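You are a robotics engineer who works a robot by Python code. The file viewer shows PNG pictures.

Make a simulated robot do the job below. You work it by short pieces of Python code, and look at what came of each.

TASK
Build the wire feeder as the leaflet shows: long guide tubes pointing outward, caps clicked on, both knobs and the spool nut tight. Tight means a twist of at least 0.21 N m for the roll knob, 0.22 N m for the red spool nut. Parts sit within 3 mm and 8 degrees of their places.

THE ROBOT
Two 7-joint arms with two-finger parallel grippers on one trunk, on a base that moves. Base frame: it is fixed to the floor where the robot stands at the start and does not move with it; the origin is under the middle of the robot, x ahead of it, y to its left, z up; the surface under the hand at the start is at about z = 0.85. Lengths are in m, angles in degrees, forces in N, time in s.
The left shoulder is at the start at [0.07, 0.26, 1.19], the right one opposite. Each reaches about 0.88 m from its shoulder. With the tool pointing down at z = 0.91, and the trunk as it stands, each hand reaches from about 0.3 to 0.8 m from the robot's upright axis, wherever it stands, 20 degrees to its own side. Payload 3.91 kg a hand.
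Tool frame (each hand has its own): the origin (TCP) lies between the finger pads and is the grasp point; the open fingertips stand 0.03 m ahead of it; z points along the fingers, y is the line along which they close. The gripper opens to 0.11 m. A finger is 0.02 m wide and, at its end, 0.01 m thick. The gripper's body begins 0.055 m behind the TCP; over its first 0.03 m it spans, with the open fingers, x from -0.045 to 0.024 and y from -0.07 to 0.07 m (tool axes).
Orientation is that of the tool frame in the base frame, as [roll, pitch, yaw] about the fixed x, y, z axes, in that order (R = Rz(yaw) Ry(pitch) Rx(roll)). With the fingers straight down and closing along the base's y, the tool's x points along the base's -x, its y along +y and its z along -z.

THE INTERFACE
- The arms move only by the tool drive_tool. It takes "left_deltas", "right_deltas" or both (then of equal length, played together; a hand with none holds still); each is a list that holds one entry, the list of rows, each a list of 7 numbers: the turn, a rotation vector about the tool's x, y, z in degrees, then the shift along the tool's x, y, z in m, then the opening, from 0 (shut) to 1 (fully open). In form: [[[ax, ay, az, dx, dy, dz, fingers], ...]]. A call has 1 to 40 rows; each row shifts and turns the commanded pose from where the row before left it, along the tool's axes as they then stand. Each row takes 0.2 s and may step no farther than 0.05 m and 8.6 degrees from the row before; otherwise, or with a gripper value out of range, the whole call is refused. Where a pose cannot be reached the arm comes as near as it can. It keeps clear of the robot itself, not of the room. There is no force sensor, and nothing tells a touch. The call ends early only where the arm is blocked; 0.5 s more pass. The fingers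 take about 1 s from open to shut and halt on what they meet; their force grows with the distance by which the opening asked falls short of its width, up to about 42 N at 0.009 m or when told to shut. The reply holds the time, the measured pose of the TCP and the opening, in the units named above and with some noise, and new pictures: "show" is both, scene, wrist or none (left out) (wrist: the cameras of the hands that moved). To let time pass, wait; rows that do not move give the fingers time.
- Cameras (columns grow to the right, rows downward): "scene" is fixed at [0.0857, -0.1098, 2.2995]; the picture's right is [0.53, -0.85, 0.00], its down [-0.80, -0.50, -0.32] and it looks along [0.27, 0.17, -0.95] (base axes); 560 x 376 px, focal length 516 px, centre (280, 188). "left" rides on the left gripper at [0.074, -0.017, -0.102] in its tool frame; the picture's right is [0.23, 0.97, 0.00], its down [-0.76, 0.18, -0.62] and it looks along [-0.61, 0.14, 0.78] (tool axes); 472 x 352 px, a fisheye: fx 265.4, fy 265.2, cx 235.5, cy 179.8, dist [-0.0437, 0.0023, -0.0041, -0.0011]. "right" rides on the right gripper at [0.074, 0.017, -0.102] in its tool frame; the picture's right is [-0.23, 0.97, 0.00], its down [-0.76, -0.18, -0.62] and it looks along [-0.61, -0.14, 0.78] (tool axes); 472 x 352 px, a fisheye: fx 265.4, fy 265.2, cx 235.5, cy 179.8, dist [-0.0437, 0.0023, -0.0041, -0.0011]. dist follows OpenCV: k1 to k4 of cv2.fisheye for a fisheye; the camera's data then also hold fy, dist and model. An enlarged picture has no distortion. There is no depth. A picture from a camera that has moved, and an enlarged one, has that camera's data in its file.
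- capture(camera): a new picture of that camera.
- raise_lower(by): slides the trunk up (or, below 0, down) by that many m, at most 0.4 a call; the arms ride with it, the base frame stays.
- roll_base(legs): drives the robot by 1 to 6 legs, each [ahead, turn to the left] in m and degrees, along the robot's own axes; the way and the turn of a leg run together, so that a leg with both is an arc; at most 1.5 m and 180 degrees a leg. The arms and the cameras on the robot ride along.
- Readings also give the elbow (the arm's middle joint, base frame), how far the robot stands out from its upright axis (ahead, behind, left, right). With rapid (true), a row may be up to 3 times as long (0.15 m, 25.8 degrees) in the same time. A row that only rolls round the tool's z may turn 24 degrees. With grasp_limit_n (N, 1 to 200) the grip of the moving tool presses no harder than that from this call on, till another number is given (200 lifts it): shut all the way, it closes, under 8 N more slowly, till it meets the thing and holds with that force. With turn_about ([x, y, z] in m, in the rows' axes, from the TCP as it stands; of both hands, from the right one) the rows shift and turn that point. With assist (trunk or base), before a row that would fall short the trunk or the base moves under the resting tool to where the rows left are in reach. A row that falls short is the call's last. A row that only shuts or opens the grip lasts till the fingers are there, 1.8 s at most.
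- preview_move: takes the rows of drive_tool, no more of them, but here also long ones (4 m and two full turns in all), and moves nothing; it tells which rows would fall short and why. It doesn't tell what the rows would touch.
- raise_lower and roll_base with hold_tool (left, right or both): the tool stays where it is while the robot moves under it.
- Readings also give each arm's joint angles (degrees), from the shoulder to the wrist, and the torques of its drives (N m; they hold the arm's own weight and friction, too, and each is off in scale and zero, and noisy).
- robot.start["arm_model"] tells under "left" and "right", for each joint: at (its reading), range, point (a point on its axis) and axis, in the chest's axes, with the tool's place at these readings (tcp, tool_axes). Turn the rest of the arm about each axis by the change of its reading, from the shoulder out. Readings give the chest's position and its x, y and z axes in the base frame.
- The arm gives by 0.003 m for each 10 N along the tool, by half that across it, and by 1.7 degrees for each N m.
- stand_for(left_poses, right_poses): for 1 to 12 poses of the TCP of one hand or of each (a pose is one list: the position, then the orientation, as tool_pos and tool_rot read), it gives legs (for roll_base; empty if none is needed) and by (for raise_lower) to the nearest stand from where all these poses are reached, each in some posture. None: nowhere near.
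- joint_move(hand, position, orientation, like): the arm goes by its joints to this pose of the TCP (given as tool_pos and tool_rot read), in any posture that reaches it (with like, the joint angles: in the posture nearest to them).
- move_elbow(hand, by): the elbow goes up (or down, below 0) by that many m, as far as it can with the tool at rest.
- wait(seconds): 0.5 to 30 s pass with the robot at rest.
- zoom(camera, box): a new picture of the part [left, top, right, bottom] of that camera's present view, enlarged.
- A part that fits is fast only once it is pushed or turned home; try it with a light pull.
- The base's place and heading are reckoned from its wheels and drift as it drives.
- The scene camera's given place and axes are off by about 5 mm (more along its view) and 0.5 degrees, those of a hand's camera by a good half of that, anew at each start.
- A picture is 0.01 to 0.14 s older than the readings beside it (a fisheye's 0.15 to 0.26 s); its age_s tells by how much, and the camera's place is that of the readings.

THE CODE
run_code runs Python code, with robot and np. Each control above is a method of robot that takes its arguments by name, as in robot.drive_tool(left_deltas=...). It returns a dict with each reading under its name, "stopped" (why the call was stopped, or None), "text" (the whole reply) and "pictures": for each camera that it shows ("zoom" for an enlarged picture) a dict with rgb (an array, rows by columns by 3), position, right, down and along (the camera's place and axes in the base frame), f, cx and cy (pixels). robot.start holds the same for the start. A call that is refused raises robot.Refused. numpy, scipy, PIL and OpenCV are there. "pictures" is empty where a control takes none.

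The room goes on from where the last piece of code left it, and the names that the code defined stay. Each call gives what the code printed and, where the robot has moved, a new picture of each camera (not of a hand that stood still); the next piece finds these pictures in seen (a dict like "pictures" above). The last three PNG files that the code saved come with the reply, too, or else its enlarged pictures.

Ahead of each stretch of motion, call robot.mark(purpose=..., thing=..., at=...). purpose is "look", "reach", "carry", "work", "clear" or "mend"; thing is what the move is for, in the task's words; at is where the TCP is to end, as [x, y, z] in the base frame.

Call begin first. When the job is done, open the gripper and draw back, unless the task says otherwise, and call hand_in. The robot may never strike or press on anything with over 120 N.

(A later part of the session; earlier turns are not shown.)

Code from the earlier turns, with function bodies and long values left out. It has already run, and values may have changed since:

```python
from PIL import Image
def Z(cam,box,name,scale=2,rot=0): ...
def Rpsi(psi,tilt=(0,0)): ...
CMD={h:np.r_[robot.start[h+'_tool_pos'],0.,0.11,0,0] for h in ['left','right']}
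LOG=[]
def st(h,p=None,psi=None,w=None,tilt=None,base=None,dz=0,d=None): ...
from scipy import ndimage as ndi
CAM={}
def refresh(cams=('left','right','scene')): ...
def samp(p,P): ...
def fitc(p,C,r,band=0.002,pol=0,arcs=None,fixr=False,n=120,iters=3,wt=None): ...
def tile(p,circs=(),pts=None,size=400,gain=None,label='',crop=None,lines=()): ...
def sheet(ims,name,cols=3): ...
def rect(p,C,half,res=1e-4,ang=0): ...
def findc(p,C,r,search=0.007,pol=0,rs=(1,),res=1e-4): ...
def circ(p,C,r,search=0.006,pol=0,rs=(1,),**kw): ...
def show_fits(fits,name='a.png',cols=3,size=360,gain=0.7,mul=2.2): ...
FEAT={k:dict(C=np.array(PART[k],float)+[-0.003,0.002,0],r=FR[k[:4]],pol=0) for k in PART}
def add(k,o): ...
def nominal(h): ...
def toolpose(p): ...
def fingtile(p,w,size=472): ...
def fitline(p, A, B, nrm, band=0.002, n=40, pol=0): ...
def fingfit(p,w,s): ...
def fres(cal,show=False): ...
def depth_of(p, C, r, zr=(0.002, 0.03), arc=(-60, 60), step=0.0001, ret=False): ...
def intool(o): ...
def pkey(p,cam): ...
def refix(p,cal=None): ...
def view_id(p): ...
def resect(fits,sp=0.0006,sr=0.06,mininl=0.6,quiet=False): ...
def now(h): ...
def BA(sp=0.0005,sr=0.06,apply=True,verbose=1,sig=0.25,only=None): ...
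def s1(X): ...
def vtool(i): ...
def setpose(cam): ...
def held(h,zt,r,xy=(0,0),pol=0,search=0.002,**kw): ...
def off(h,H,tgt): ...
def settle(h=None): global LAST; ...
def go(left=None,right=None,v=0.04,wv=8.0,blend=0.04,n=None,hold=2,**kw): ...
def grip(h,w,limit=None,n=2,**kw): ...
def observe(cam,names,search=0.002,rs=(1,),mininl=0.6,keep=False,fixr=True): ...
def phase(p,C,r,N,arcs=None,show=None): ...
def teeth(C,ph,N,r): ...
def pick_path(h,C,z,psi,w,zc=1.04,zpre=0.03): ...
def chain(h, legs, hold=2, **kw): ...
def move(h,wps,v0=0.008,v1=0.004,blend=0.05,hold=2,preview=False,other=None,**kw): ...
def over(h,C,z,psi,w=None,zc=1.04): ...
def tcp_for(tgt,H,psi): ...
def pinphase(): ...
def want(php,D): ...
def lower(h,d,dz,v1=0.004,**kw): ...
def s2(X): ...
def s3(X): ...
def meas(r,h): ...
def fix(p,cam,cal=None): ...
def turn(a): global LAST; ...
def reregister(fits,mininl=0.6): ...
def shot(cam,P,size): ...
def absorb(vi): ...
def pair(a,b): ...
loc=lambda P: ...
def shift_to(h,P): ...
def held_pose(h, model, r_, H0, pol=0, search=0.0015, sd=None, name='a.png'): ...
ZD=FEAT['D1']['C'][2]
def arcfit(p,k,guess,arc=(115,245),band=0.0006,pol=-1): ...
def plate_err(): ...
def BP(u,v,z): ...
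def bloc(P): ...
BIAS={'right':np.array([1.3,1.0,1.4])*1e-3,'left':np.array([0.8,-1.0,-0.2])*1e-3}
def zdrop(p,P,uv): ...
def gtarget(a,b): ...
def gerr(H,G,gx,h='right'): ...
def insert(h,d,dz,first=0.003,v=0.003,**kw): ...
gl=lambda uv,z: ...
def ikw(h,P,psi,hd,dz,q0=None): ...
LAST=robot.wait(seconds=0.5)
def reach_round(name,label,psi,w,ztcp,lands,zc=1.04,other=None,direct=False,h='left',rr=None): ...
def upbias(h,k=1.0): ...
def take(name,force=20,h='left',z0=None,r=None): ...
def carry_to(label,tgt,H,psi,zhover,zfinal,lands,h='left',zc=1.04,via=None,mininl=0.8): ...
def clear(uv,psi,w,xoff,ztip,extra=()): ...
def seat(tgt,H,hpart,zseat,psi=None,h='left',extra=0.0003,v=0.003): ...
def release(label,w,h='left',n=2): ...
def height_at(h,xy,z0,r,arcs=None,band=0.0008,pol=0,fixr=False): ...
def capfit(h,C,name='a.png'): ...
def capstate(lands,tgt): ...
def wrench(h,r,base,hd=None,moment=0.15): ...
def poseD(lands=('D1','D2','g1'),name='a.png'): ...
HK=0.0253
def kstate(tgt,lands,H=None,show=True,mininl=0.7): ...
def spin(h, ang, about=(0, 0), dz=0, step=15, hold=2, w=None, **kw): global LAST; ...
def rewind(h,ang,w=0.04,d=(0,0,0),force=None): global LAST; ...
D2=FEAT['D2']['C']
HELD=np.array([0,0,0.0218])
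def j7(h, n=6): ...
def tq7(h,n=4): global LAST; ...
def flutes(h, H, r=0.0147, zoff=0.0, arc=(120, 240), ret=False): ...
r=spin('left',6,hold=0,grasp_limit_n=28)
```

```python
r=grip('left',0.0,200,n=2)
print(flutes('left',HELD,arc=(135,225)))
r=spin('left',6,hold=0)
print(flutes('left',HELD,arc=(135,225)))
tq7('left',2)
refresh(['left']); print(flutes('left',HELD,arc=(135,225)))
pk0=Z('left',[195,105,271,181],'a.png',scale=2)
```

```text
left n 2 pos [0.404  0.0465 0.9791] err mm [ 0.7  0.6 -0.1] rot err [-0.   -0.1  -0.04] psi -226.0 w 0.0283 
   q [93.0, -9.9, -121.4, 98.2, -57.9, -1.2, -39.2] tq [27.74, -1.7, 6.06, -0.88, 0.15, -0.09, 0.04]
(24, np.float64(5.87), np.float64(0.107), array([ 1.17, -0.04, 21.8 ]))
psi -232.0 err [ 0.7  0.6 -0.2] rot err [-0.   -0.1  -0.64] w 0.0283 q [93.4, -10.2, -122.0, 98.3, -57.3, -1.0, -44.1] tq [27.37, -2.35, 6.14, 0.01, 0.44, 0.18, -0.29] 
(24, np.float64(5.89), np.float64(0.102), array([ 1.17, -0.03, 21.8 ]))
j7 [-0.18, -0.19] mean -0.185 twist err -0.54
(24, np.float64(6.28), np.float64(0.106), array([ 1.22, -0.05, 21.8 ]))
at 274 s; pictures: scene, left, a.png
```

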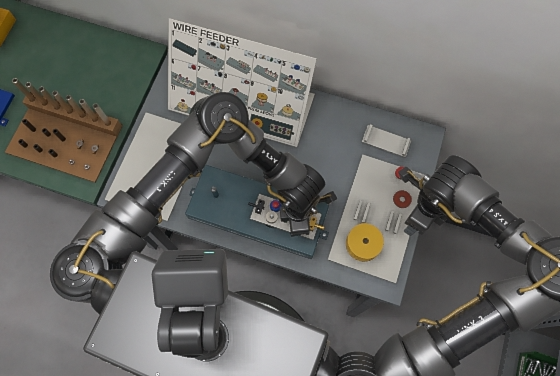

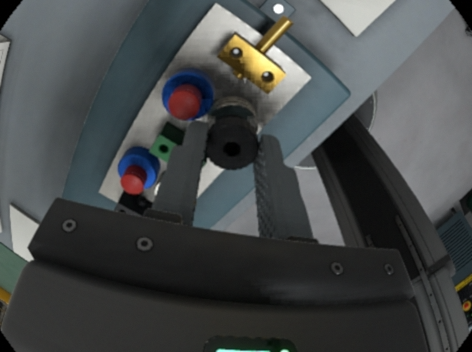

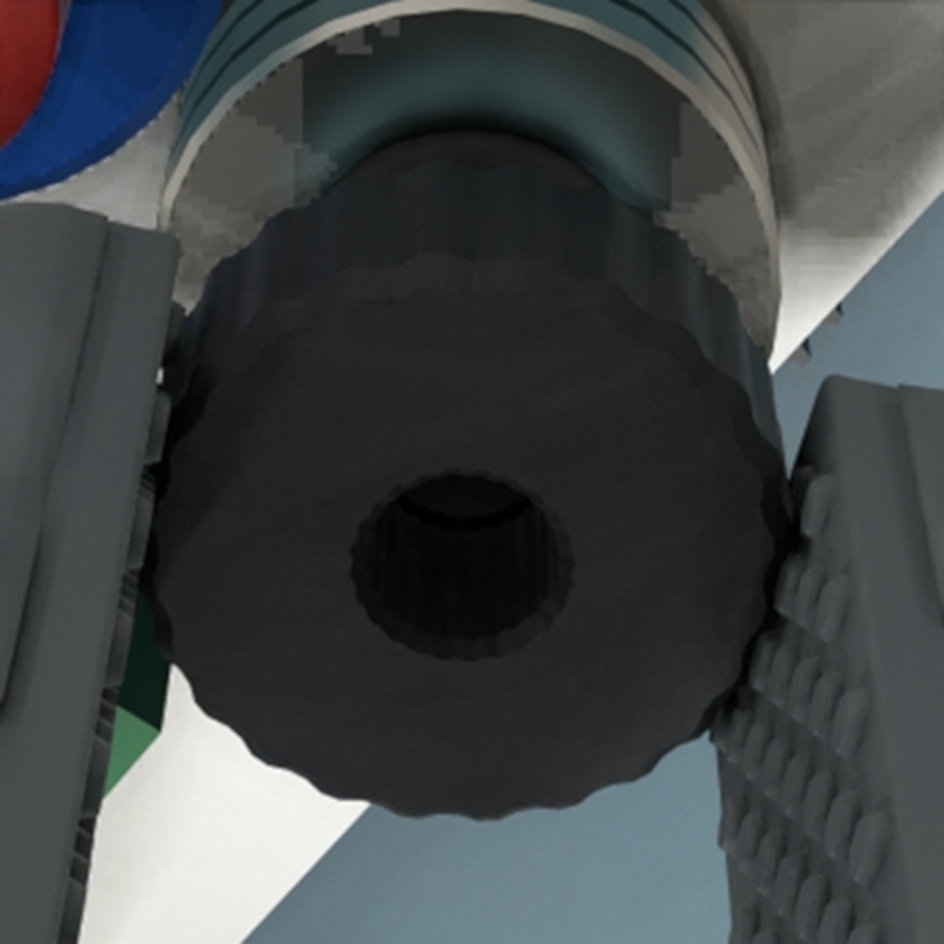

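```python
r=spin('left',6,hold=0)
print(flutes('left',HELD,arc=(135,225)))
tq7('left',2)
refresh(['left']); print(flutes('left',HELD,arc=(135,225)))
pk0=Z('left',[195,105,271,181],'a.png',scale=1)
```

```text
psi -238.0 err [ 0.6  0.8 -0.3] rot err [-0.1  -0.1  -0.44] w 0.0279 q [93.0, -10.0, -121.2, 98.2, -58.4, -1.2, -50.6] tq [27.5, -2.28, 7.14, -0.65, 1.31, 0.16, -0.23] 
(24, np.float64(-3.55), np.float64(0.1), array([ 1.43,  0.02, 21.79]))
j7 [-0.11, -0.15] mean -0.130 twist err -0.19
(24, np.float64(-3.38), np.float64(0.1), array([ 1.36,  0.01, 21.8 ]))
at 276 s; pictures: scene, left, a.png
```

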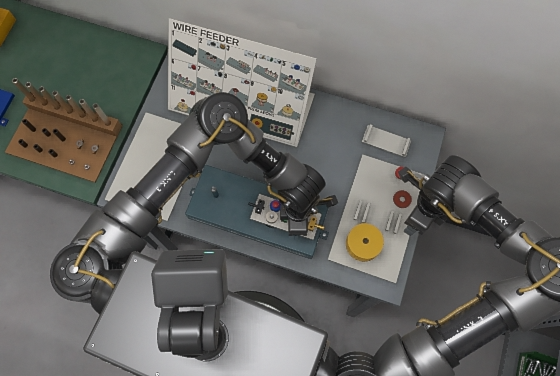

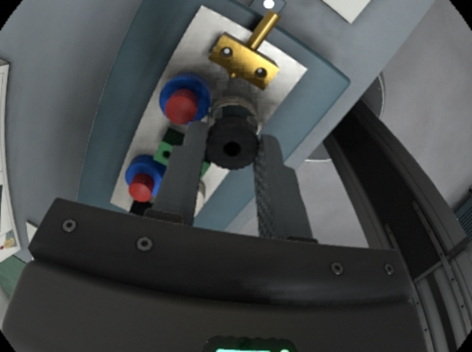

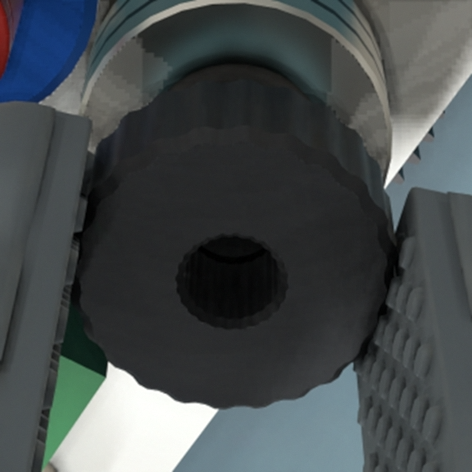

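```python
r=spin('left',10,hold=0)
print(flutes('left',HELD,arc=(135,225)))
tq7('left',1)
refresh(['left']); print(flutes('left',HELD,arc=(135,225)))
f1=observe('left',['D1','g1','g2','k1','k2','b1','b2'],0.0035); show_fits(f1,'a.png',cols=8,size=150)
t,Rt,o=kstate(D2,['D1','g1','g2','k1','k2','b1','b2'],H=np.array([0.0013,0,0.0218]),show=False)
```

```text
psi -248.0 err [ 1.   0.3 -0.5] rot err [ 0.1  -0.4  -0.94] w 0.0284 q [93.8, -10.5, -122.3, 98.3, -57.1, -0.8, -59.7] tq [27.55, -2.22, 6.17, 0.0, 0.58, 0.2, -0.27] 
(24, np.float64(0.69), np.float64(0.118), array([ 0.8 ,  0.03, 21.8 ]))
j7 [-0.32] mean -0.320 twist err -0.64
(24, np.float64(2.04), np.float64(0.075), array([ 0.7,  0. , 21.8]))
D1 [0.3875 0.1114 0.9436] r 2.97 inl 0.40
g1 [0.4003 0.0839 0.9365] r 2.86 inl 0.82
g2 [0.4272 0.0855 0.9365] r 2.86 inl 0.33
k1 [0.3828 0.1529 0.9365] r 2.86 inl 0.44
k2 [0.4056 0.1617 0.9365] r 2.86 inl 0.42
b1 [0.4176 0.009  0.9365] r 2.86 inl 0.42
b2 [0.4397 0.0133 0.9365] r 2.86 inl 0.52
resect {'g1': 0.0} d [-0.01 -0.01 -0.  ] [ 2.11 -1.75 -1.9 ]
   tool [404.74  45.65 976.63] - cmd [ 1.46 -0.26 -2.57] rot [ 0.1  -0.21 -0.56]
   knob in tool [ 0.7  -0.02 21.8 ] off axis [-0.65  1.23] foot z by hand 929.53 if on axis 931.74 wrench [-1.14 -0.65 -6.05 -0.14  0.27 -0.28]
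at 277 s; pictures: scene, left, a.png
```

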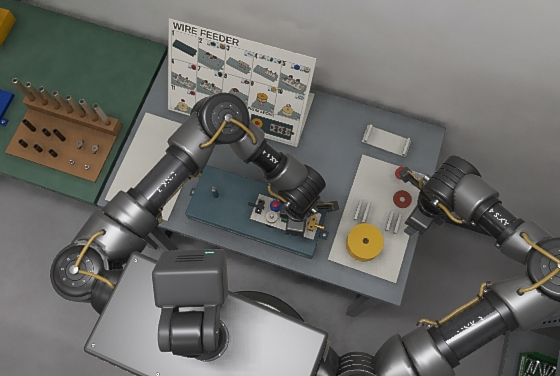

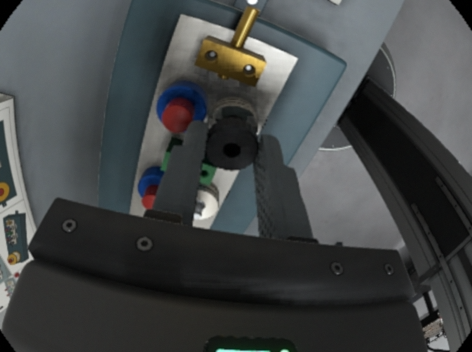

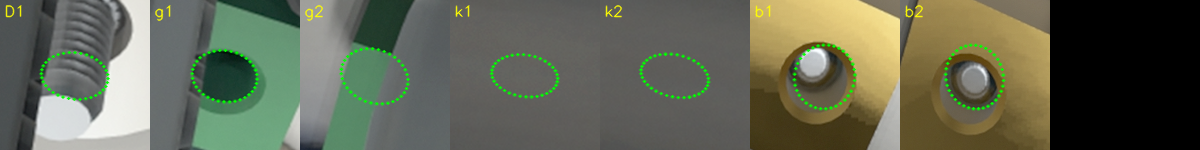

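```python
BB=BIAS['left'].copy(); print(BB)
release('roll knob',0.046)
BIAS['left']=np.array([0.0012,-0.0025,-0.0015])
t=reach_round('knobB','roll knob',-130,0.046,0.9048,[])
Image.fromarray(CAM['left']['rgb']).resize((944,704)).save('b.png')
```

```text
[ 0.0024 -0.0027 -0.0008]
left n 2 pos [0.4033 0.0447 0.9773] err mm [-0.  -1.2 -1.9] rot err [ 0.1  -0.3  -0.14] psi -248.0 w 0.0462 
   q [93.9, -10.6, -122.4, 98.4, -57.0, -0.7, -60.3] tq [30.18, -1.38, 6.4, -1.37, 0.01, 0.04, -0.01]
left n 24 pos [0.2439 0.4504 0.9042] err mm [-0.4  0.9 -2.1] rot err [ 0.1  -0.2   0.16] psi -130.0 w 0.0462 
   q [76.2, 62.8, -122.3, 120.2, -52.3, -26.2, 0.0] tq [17.98, 1.09, 5.06, 1.85, 0.07, 0.06, -0.03]
knobB [0.2445 0.4494 0.8826] r 4.31 inl 0.90
resect {'knobB': 0.01} d [-0.02 -0.01  0.01] [ 1.22 -2.02  0.73]
   tool [246.76 447.47 905.17] - cmd [ 2.45 -1.96 -1.13] rot [-0.03 -0.26  0.2 ]
part in tool [-1.12 -0.62 22.53]
at 283 s; pictures: scene, left, a.png, b.png
```

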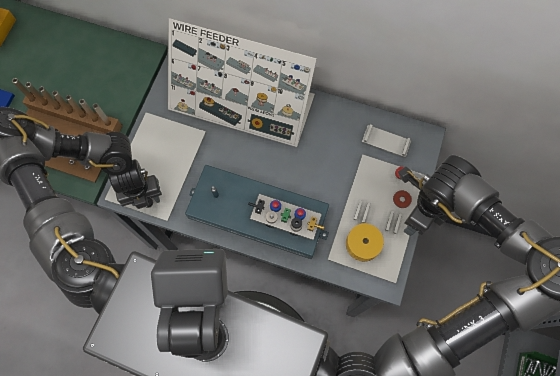

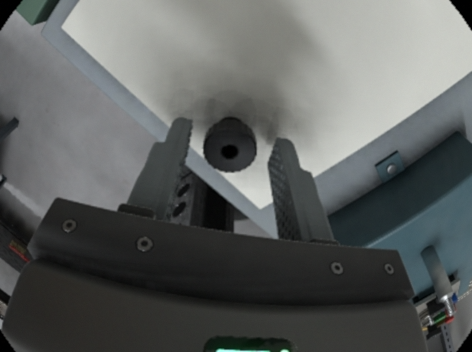

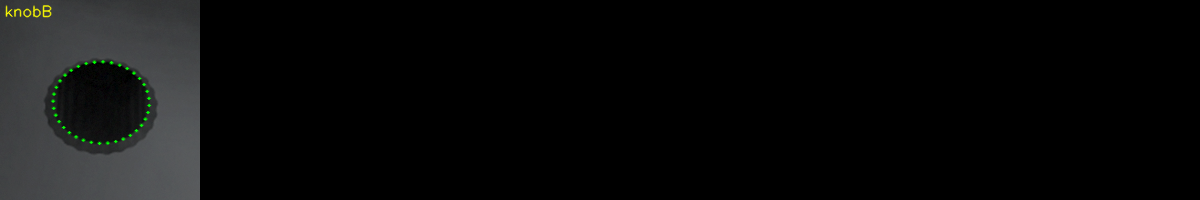

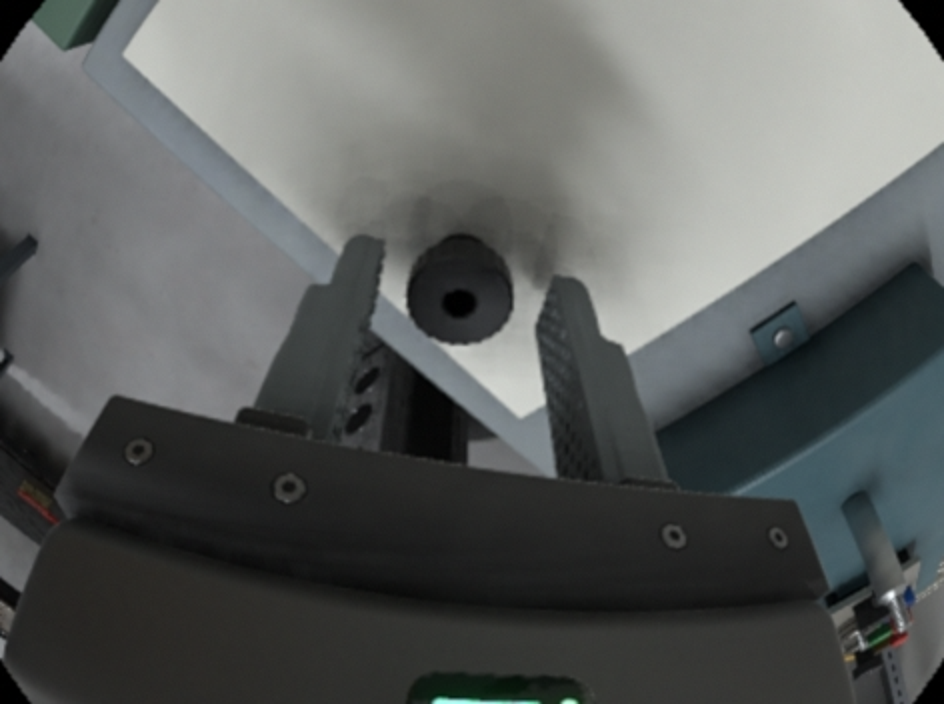

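```python
def headfit(p,zt,xy,r0=0.0146):
    t,Rt=toolpose(p); C=t+Rt.apply([xy[0],xy[1],zt])
    o=circ(p,C,0.00432,0.002,0); C=o['C']
    cam=np.array(p['position'])-C; a0=np.degrees(np.arctan2(cam[1],cam[0]))
    a=np.arange(120,240,0.5); d=np.c_[np.cos(np.radians(a+a0)),np.sin(np.radians(a+a0)),0*a]; tt=np.arange(0.012,0.0175,2.5e-5)
    I=np.nan_to_num(samp(p,C+d[:,None,:]*tt[None,:,None])); G=np.linalg.norm(ndi.gaussian_filter1d(I,3,axis=1,order=1),axis=2); rr=tt[G.argmax(1)]
    return np.round(intool(o)*1e3,2),o['r']*1e3,[round(np.median(rr[i:i+60])*1e3,3) for i in (0,60,120,180)]
print(headfit(fix(pk0,'left'),0.0218,(0.0013,0)))
t,Rt=now('left'); p=shot('left',FEAT['knobB']['C'],0.02)
print(headfit(p,0.02253,(-0.0011,-0.0006)))
Image.fromarray(p['rgb']).save('a.png')
```

```text
(array([ 1.32,  0.06, 21.8 ]), np.float64(4.3195594860813324), [np.float64(14.738), np.float64(14.538), np.float64(14.538), np.float64(14.438)])
(array([-1.13, -0.64, 22.53]), np.float64(4.364531601477646), [np.float64(14.738), np.float64(14.688), np.float64(14.713), np.float64(14.725)])
at 283 s; pictures: a.png
```

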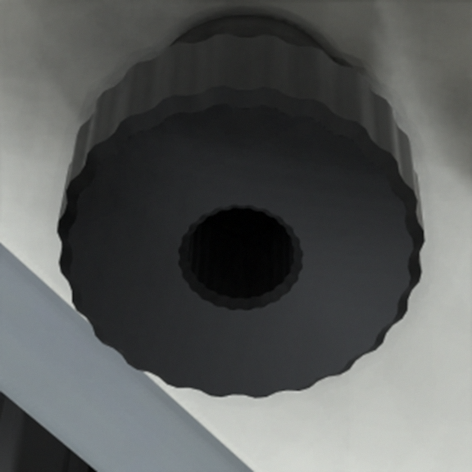

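```python
grip('left',0.0,16,n=3)
p=shot('left',now('left')[0]+[0,0,-0.0212],0.02); hf=headfit(p,0.0212,(0,0)); print(hf)
H=hf[0]*1e-3
BIAS['left']=BB.copy()
D1=FEAT['D1']['C']; print(D1,D2)
```

```text
left n 3 pos [0.2439 0.4503 0.9038] err mm [-0.4  0.8 -2.5] rot err [ 0.1  -0.3   0.16] psi -130.0 w 0.0288 
   q [76.1, 62.7, -122.2, 120.1, -52.2, -26.2, -0.1] tq [19.06, 0.41, 5.06, 1.89, -0.07, -0.03, 0.0]
(array([-1.06,  0.05, 21.21]), np.float64(4.336273385867831), [np.float64(14.65), np.float64(14.6), np.float64(14.575), np.float64(14.625)])
[0.3887 0.1138 0.9436] [0.4057 0.0439 0.9436]
at 284 s; pictures: scene, left, 1036_zoom.png
```

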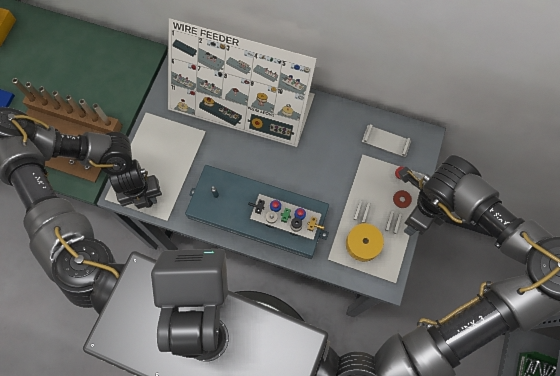

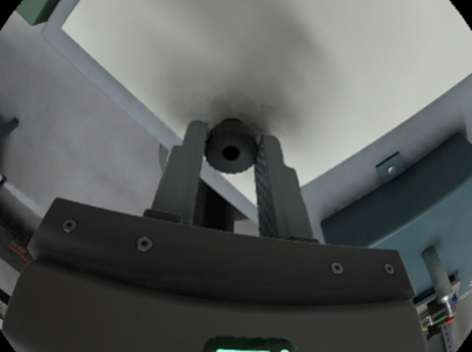

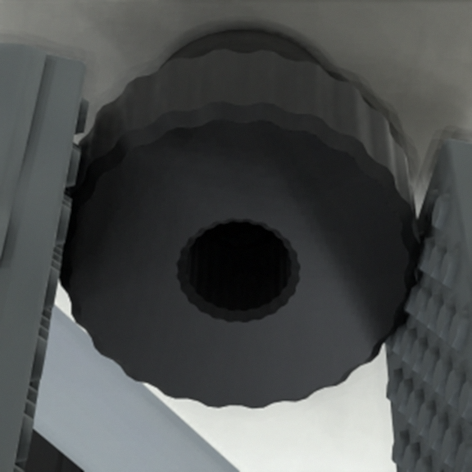

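```python
H=np.array([-0.0008,0,0.0208]); HELD=H.copy()
KB=['g1','g2','k1','k2','b1','b2']
d=carry_to('roll knob',D1,H,-20,ZD+H[2]+HK+0.004,0.9785,KB,zc=1.05)
Image.fromarray(CAM['left']['rgb']).resize((944,704)).save('b.png')
```

```text
left n 23 pos [0.3862 0.116  0.9918] err mm [ 0.6 -0.8 -2.7] rot err [ 0.2  -0.1   0.16] psi -20.0 w 0.0288 
   q [88.7, 4.1, -112.4, 109.9, -68.9, -8.8, 164.3] tq [29.48, -1.63, 6.91, -0.37, 0.06, 0.1, 0.0]
g1 [0.4011 0.0772 0.9365] r 2.86 inl 0.33
g2 [0.4244 0.0887 0.9365] r 2.86 inl 0.39
k1 [0.3844 0.157  0.9365] r 2.86 inl 0.78
k2 [0.4057 0.1622 0.9365] r 2.86 inl 0.93
b1 [0.4199 0.009  0.9365] r 2.86 inl 0.87
b2 [0.4412 0.0142 0.9365] r 2.86 inl 0.81
resect {'k2': 0.01, 'b1': 0.01, 'b2': 0.01} d [-0.   -0.01 -0.05] [ 0.98 -2.08  0.13]
   tool [387.65 114.89 992.24] - cmd [ 2.1  -1.83 -2.24] rot [ 0.2  -0.06  0.13]
part [388.39 114.54 971.44] to go [ 0.31 -0.79]
at 289 s; pictures: scene, left, a.png, b.png
```

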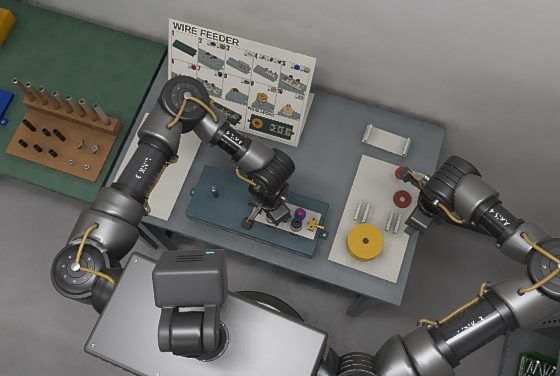

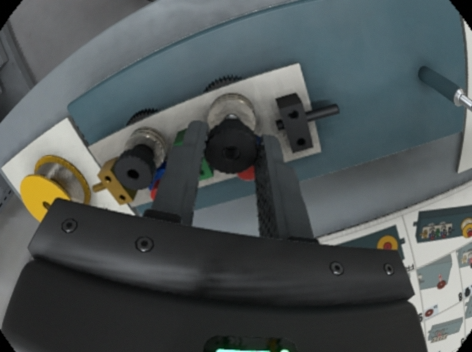

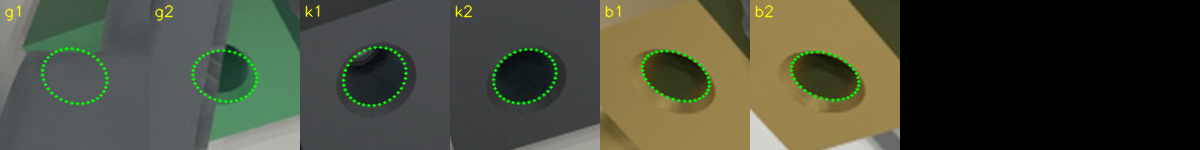

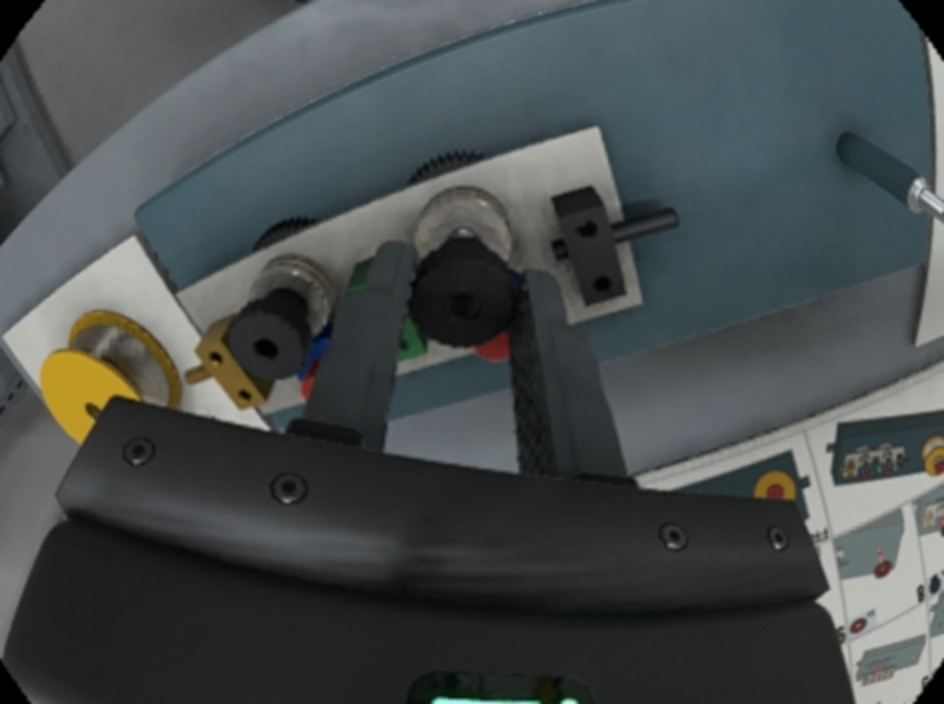

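```python
KB=['k1','k2','b1','b2']
r=insert('left',d*1.1,-0.0112,first=0.0015)
base=np.array([29.6,-1.6,6.9,-0.37,0.06,0.1,0.01])
t,Rt,o=kstate(D1,KB)
```

```text
left n 6 pos [0.3864 0.1165 0.9824] err mm [ 0.5  0.6 -0.9] rot err [0.2  0.   0.16] psi -20.0 w 0.0288 
   q [87.5, 3.9, -113.0, 108.6, -68.4, -9.6, 163.2] tq [30.48, -2.29, 6.74, -0.21, -0.01, -0.32, 0.03]
resect {'k1': 0.01, 'k2': 0.03, 'b1': 0.01, 'b2': 0.02} d [ 0.05 -0.   -0.09] [ 1.89 -1.76  0.51]
   tool [388.22 114.18 982.2 ] - cmd [ 2.33 -1.68 -1.08] rot [ 0.18 -0.04  0.19]
   knob in tool [-0.68 -0.   20.8 ] off axis [0.15 0.12] foot z by hand 936.10 if on axis 936.30 wrench [ 1.06 -0.42 -0.25  0.06 -0.17  0.01]
k1 [0.3833 0.1566 0.9365] r 2.86 inl 0.86
k2 [0.4045 0.1617 0.9365] r 2.86 inl 0.95
b1 [0.4189 0.0089 0.9365] r 2.86 inl 0.91
b2 [0.4402 0.014  0.9365] r 2.86 inl 0.75
knob [0.3889 0.1139 0.9614] r 4.34 inl 0.96
at 291 s; pictures: scene, left, a.png
```

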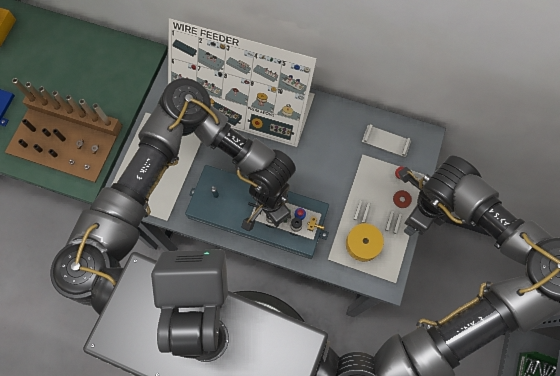

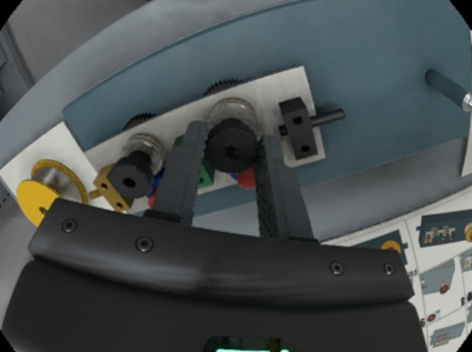

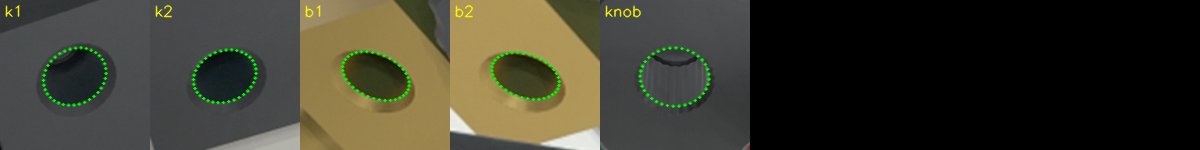

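```python
def spin(h,ang,about=(0,0),dz=0,step=15,hold=2,w=None,press=0.0,**kw):
    # ang>0: clockwise seen from above, about the point `about` of the tool; press: extra sinking over the first two rows
    global LAST
    n=max(1,int(np.ceil(abs(ang)/step))); wt=np.ones(n)
    if n>=4 and abs(ang)/step<n+1: n+=1; wt=np.r_[0.5,np.ones(n-2),0.5]
    wt=wt/wt.sum(); w=CMD[h][4] if w is None else w; g=float(np.clip(w/0.11,0,1))
    pz=np.zeros(n); pz[:2]=press/len(pz[:2])
    rows=[[0,0,float(ang*x),0,0,float(-dz*x+q_),g] for x,q_ in zip(wt,pz)]+[[0,0,0,0,0,0,g]]*hold
    if about[0] or about[1]: kw['turn_about']=[float(about[0]),float(about[1]),0.0]
    r=robot.drive_tool(**{h+'_deltas':[rows]},show='wrist',**kw); LAST=r
    s=CMD[h]; A=np.array([about[0],about[1],0]); c=s[:3]+Rpsi(s[3]).apply(A); s[3]-=ang; s[:3]=c-Rpsi(s[3]).apply(A); s[2]+=dz-press; s[4]=w
    CAM[h]=r['pictures'][h]; p,R=meas(r,h)
    print('psi %.1f'%s[3],'err',np.round((p-s[:3])*1e3,1),'rot err',np.round(np.degrees((Rpsi(s[3]).inv()*R).as_rotvec()),2),'w',r[h+'_width'],'q',r[h+'_joint angles'],'tq',r[h+'_joint torques'],r['stopped'] or '')
    if 'short' in r['text']: print(r['text'])
    LOG.append(({k:CMD[k].copy() for k in CMD},{k:v for k,v in r.items() if k!='pictures'},{}))
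    return r
robot.mark(purpose='work',thing='roll knob',at=[float(D1[0]),float(D1[1]),0.9785])
r=spin('left',330,about=(-0.0007,0),dz=-0.0012,press=0.0011)
t,Rt,o=kstate(D1,KB+['g1','g2'])
```

```text
psi -350.0 err [-0.3 -0.2  0.4] rot err [-0.2  -0.1   0.16] w 0.0288 q [98.1, -3.0, -129.2, 110.0, -50.0, -4.9, -161.8] tq [27.57, -1.67, 4.86, -0.67, 0.36, -0.15, -0.03] 
resect {'k1': 0.07, 'b1': 0.08, 'b2': 0.06, 'g1': 0.13} d [-0.05 -0.    0.29] [ 1.18 -1.58 -0.55]
   tool [388.13 113.73 980.76] - cmd [ 2.27 -1.77 -0.22] rot [-0.09 -0.15 -0.18]
   knob in tool [-0.83  0.07 20.8 ] off axis [0.28 0.23] foot z by hand 934.66 if on axis 935.20 wrench [ 1.02 -0.86 -9.9  -0.09  0.04 -0.04]
k1 [0.385  0.1565 0.9365] r 2.86 inl 0.95
k2 [0.4046 0.1609 0.9365] r 2.86 inl 0.35
b1 [0.4196 0.0077 0.9365] r 2.86 inl 0.79
b2 [0.4412 0.0126 0.9365] r 2.86 inl 0.84
g1 [0.4022 0.0821 0.9365] r 2.86 inl 1.00
g2 [0.422  0.0859 0.9365] r 2.86 inl 0.42
knob [0.389 0.114 0.96 ] r 4.36 inl 0.99
at 296 s; pictures: scene, left, a.png
```

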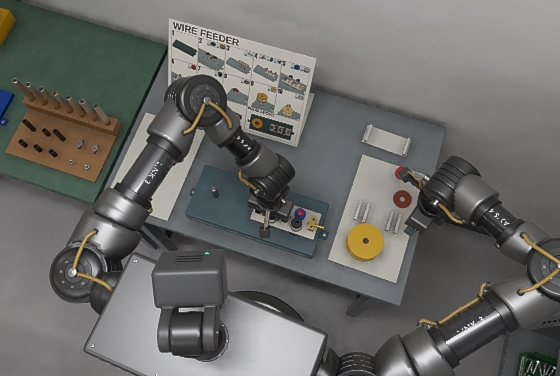

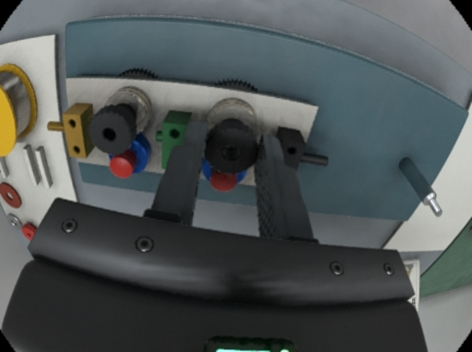

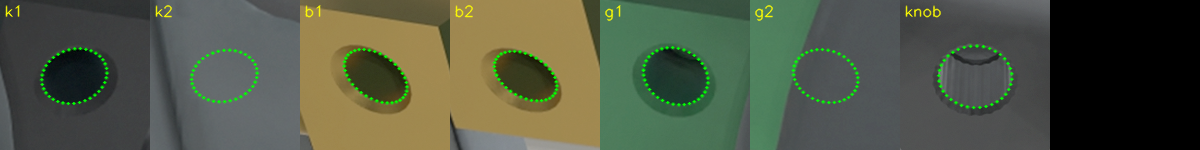

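```python
dd=Rpsi(CMD['left'][3]).apply([-0.0007,0,0])+[0,0,0.0024]
r=rewind('left',330,d=dd)
r=grip('left',0.0,16,n=2)
HELD=np.array([0,0,0.0217])
t,Rt,o=kstate(D1,KB,show=False)
for i in range(2):
    r=spin('left',330,dz=-0.00115)
    print(wrench('left',LAST,base))
    if r['left_joint torques'][6]<-0.1 or r['stopped']: break
    r=rewind('left',330)
    r=grip('left',0.0,16,n=2)
    t,Rt,o=kstate(D1,KB,show=(i==1))
```

```text
rewound psi -20.0 q [84.5, 4.7, -109.2, 107.8, -72.7, -11.2, 162.5] tq [29.6, -2.39, 7.19, 0.15, -0.16, -0.04, -0.03] 
left n 2 pos [0.3878 0.1152 0.9811] err mm [ 1.2 -0.5 -2.3] rot err [ 0.2  -0.1   0.06] psi -20.0 w 0.029 
   q [84.5, 4.8, -109.2, 107.8, -72.7, -11.1, 162.1] tq [29.76, -2.17, 7.52, 0.06, 0.11, -0.11, 0.03]
resect {'k1': 0.02, 'k2': 0.02, 'b1': 0.01, 'b2': 0.02} d [ 0.02 -0.01 -0.02] [ 1.83 -0.92  0.14]
   tool [388.99 113.86 980.42] - cmd [ 2.44 -1.76 -2.95] rot [ 0.08 -0.01  0.15]
   knob in tool [-0.81  0.19 21.7 ] off axis [ 1.11 -0.03] foot z by hand 933.42 if on axis 935.16 wrench [ 0.16 -0.55  1.24  0.04 -0.14  0.01]
psi -350.0 err [ 0.6 -0.5 -3.5] rot err [-0.1  -0.    0.26] w 0.029 q [97.1, -3.0, -129.4, 109.2, -50.1, -5.1, -162.6] tq [29.5, -1.47, 5.89, -1.18, -0.14, 0.02, 0.05] 
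[ 1.05  0.47 -2.61  0.02  0.08  0.04]
rewound psi -20.0 q [85.3, 4.3, -110.6, 107.7, -71.3, -10.8, 162.6] tq [29.66, -2.03, 7.19, 0.47, -0.16, -0.01, 0.01] 
left n 2 pos [0.3877 0.1153 0.978 ] err mm [ 1.1 -0.4 -4.2] rot err [ 0.    0.1  -0.14] psi -20.0 w 0.0291 
   q [85.3, 4.3, -110.6, 107.7, -71.3, -10.8, 162.6] tq [29.8, -1.86, 7.2, -0.38, 0.1, 0.0, -0.02]
resect {'k1': 0.01, 'k2': 0.03, 'b1': 0.02, 'b2': 0.03} d [ 0.03  0.01 -0.05] [ 0.79 -2.73 -0.15]
   tool [389.13 113.78 978.61] - cmd [ 2.58 -1.84 -3.61] rot [-0.06 -0.04 -0.08]
   knob in tool [-1.01  0.29 21.7 ] off axis [ 1.5  -0.03] foot z by hand 931.61 if on axis 933.94 wrench [ 0.27 -0.35  0.54  0.02 -0.03 -0.03]
psi -350.0 err [ 0.6  1.2 -3.2] rot err [-0.1   0.3   0.26] w 0.0291 q [97.8, -3.8, -131.0, 109.0, -48.2, -4.7, -162.3] tq [27.93, -1.55, 5.13, -0.89, -0.06, 0.08, 0.01] 
[ 0.65  0.43 -6.86 -0.01  0.08  0.  ]
rewound psi -20.0 q [84.7, 4.5, -110.1, 107.4, -71.8, -11.1, 162.0] tq [29.72, -2.2, 7.08, 0.14, 0.05, 0.07, -0.01] 
left n 2 pos [0.3883 0.1159 0.9764] err mm [ 1.7  0.2 -4.7] rot err [-0.1   0.1  -0.04] psi -20.0 w 0.0287 
   q [84.7, 4.4, -110.2, 107.3, -71.9, -11.1, 162.1] tq [28.67, -3.02, 7.13, 1.19, 0.51, 0.41, 0.02]
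resect {'k1': 0.01, 'k2': 0.01, 'b1': 0.02} d [ 0.02  0.   -0.06] [ 0.61 -1.15  0.58]
   tool [389.57 113.51 976.27] - cmd [ 3.02 -2.1  -4.81] rot [-0.12 -0.05  0.1 ]
   knob in tool [-1.25  0.46 21.7 ] off axis [ 2.23 -0.2 ] foot z by hand 929.27 if on axis 932.76 wrench [-2.65 -1.28  0.01  0.02 -0.17 -0.  ]
k1 [0.3845 0.156  0.9365] r 2.86 inl 0.88
k2 [0.4058 0.1611 0.9365] r 2.86 inl 0.92
b1 [0.4201 0.0084 0.9365] r 2.86 inl 0.89
b2 [0.4414 0.0135 0.9365] r 2.86 inl 0.64
knob [0.3909 0.1136 0.9546] r 4.47 inl 0.97
at 323 s; pictures: scene, left, a.png
```

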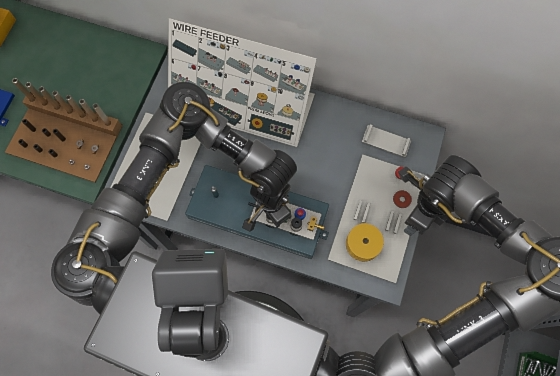

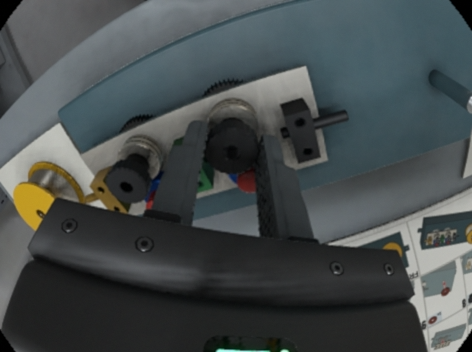

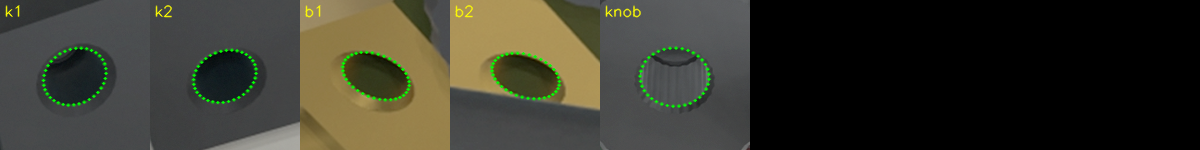

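```python
r=spin('left',330,dz=-0.0004)
print(wrench('left',LAST,base))
if r['left_joint torques'][6]>-0.1 and not r['stopped']:
    r=rewind('left',270,d=np.array([-0.0007,0.0002,0.0032]))
    r=grip('left',0.0,200,n=2)
    HELD=np.array([0,0,0.0215])
    t,Rt,o=kstate(D1,['k1','k2','b1','b2','g1','g2'])
    print(flutes('left',HELD,arc=(135,225)))
```

```text
psi -350.0 err [ 1.2  0.4 -5.1] rot err [-0.1  -0.1  -0.04] w 0.0287 q [97.7, -3.4, -130.1, 109.4, -49.3, -5.0, -161.9] tq [31.06, -1.18, 7.42, -0.16, 0.66, 0.21, 0.0] 
[-0.49 -1.09  2.45 -0.14  0.12 -0.  ]
rewound psi -80.0 q [85.6, 4.4, -110.9, 108.3, -71.0, -10.9, 102.8] tq [29.1, -2.47, 7.11, -0.01, -0.02, 0.0, -0.02] 
left n 2 pos [0.3867 0.1163 0.9794] err mm [ 0.8  0.4 -4.5] rot err [-0.2  -0.1   0.16] psi -80.0 w 0.0283 
   q [85.6, 4.3, -110.9, 108.2, -71.0, -11.0, 102.7] tq [28.82, -2.35, 6.89, 0.91, 0.01, 0.25, 0.0]
resect {'k1': 0.04, 'k2': 0.03, 'g1': 0.06} d [ 0.01 -0.01 -0.12] [ 0.93 -0.78  1.21]
   tool [388.65 113.26 979.62] - cmd [ 2.8  -2.56 -4.26] rot [-0.36 -0.08  0.11]
   knob in tool [ 1.16 -0.09 21.5 ] off axis [-0.2   0.63] foot z by hand 932.82 if on axis 931.76 wrench [-1.68  0.18  0.36  0.03 -0.19 -0.02]
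k1 [0.3844 0.1559 0.9365] r 2.86 inl 0.80
k2 [0.4055 0.1611 0.9365] r 2.86 inl 0.88
b1 [0.4222 0.009  0.9365] r 2.86 inl 0.42
b2 [0.4427 0.0151 0.9365] r 2.86 inl 0.41
g1 [0.402  0.0824 0.9365] r 2.86 inl 1.00
g2 [0.4259 0.0863 0.9365] r 2.86 inl 0.30
knob [0.3885 0.1144 0.9581] r 4.31 inl 0.90
(18, np.float64(6.98), np.float64(0.066), array([ 1.17, -0.09, 21.5 ]))
at 333 s; pictures: scene, left, a.png
```

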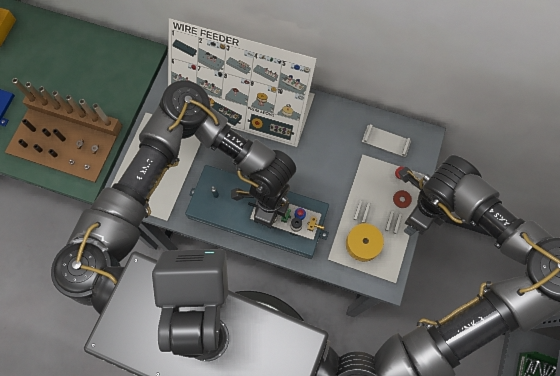

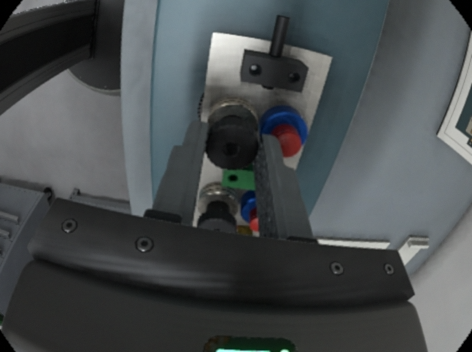

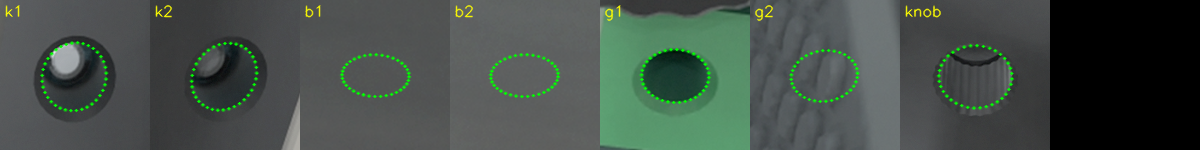

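```python
HELD=np.array([0.0005,0,0.0225])
r=spin('left',150,about=(0.0005,0),dz=-0.0005,hold=0)
for i in range(5):
    if r['left_joint torques'][6]<-0.2: break
    r=spin('left',20,about=(0.0005,0),hold=0)
    print(flutes('left',HELD,arc=(135,225)))
pk0=Z('left',[195,105,271,181],'a.png',scale=1)
```

```text
psi -230.0 err [ 0.9  0.5 -4.7] rot err [ 0.2   0.2  -0.34] w 0.0283 q [95.7, -0.6, -124.9, 110.2, -55.1, -6.1, -42.5] tq [28.41, -2.13, 5.79, 1.37, 0.12, 0.45, -0.27]
at 335 s; pictures: scene, left, a.png
```

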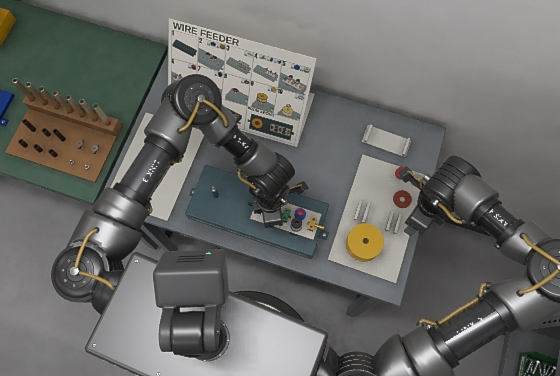

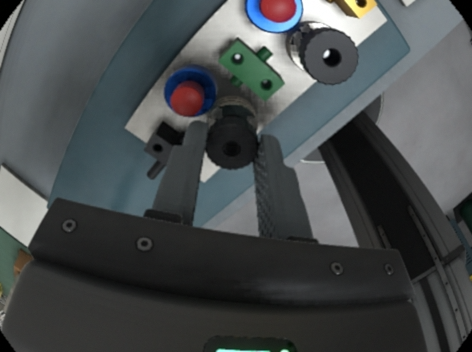

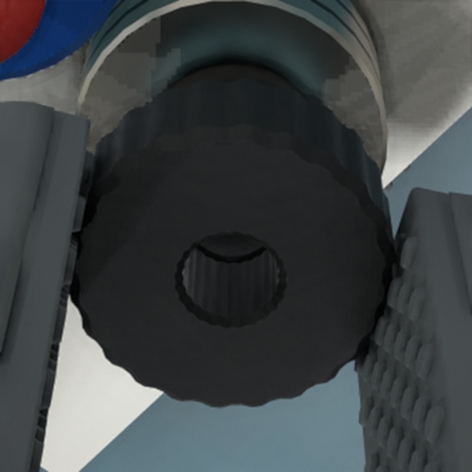

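```python
print(flutes('left',HELD,arc=(135,225)))
r=spin('left',11,hold=0)
print(flutes('left',HELD,arc=(135,225)))
tq7('left',1)
refresh(['left']); print(flutes('left',HELD,arc=(135,225)))
pk0=Z('left',[195,105,271,181],'a.png',scale=1)
```

```text
(24, np.float64(-4.07), np.float64(0.101), array([ 1.22, -0.09, 22.5 ]))
psi -241.0 err [ 1.1  0.1 -4.5] rot err [ 0.1   0.1  -0.44] w 0.0279 q [96.3, -1.0, -125.7, 110.3, -54.1, -5.9, -53.2] tq [28.53, -1.89, 6.62, 0.87, 0.83, 0.24, -0.31] 
(24, np.float64(-0.41), np.float64(0.106), array([ 2.01, -0.11, 22.5 ]))
j7 [-0.28] mean -0.280 twist err -0.24
(24, np.float64(0.19), np.float64(0.107), array([ 2.06,  0.09, 22.5 ]))
at 336 s; pictures: scene, left, a.png
```

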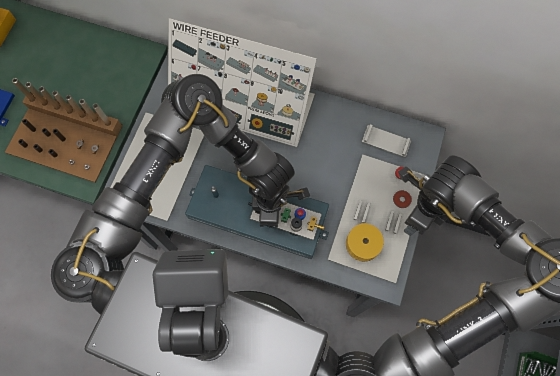

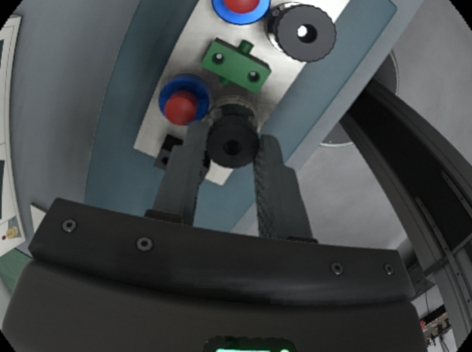

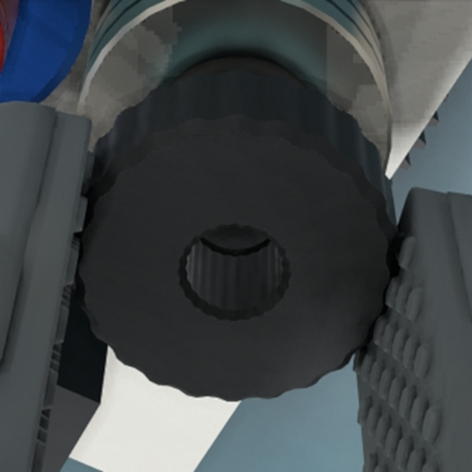

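```python
robot.mark(purpose='clear',thing='roll knob',at=[0.34,0.36,1.16])
grip('left',0.044,n=2)
s=CMD['left']
r=move('left',[st('left',[s[0],s[1],1.08]),st('left',[0.34,0.36,1.16],w=0.09)],v0=0.01,v1=0.012,blend=0.07)
refresh()
Z('scene',[240,175,333,237],'a.png',scale=2)
for P,psi in [((0.653,-0.170,0.888),-100),((0.476,-0.138,0.888),-100),((0.7277,-0.179,0.888),-100),((0.719,-0.129,0.90),-60),((0.3642,0.2868,0.932),-76),((0.3642,0.2868,1.06),-76),((0.3642,0.2868,1.0),0)]:
    q,e=ikw('right',P,psi,34,0.177); print(P,psi,np.round(q),np.round(e,4))
```

```text
left n 2 pos [0.3862 0.1163 0.9786] err mm [ 0.7 -0.4 -4.8] rot err [-0.    0.1   0.06] psi -241.0 w 0.044 
   q [96.2, -1.0, -125.7, 110.2, -54.0, -5.8, -53.7] tq [29.78, -0.91, 6.15, -0.9, -0.04, 0.02, 0.0]
left n 13 pos [0.3406 0.3608 1.1543] err mm [ 0.6  0.8 -5.7] rot err [-0.1   0.1   0.06] psi -241.0 w 0.0899 
   q [123.8, 42.9, -126.5, 134.3, -64.7, 9.2, -75.5] tq [24.91, -4.91, 6.0, -2.06, -0.08, -0.01, -0.01]
(0.653, -0.17, 0.888) -100 [  72.   60. -110.   85.  -55.   -6. -112.] 0.0
(0.476, -0.138, 0.888) -100 [  66.   61. -111.  119.  -57.  -30.  -85.] 0.0
(0.7277, -0.179, 0.888) -100 [  74.   53. -111.   62.  -55.    6. -123.] 0.0
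(0.719, -0.129, 0.9) -60 [  77.   50. -113.   66.  -56.    4. -156.] 0.0
(0.3642, 0.2868, 0.932) -76 [  83.   -9. -117.   78.  -63.   -2.  -71.] 0.0
(0.3642, 0.2868, 1.06) -76 [ 102.   -8. -117.   92.  -61.   11.  -59.] 0.0
(0.3642, 0.2868, 1.0) 0 [  93.   -9. -118.   87.  -62.    5.  220.] 0.0
at 340 s; pictures: scene, left, a.png
```

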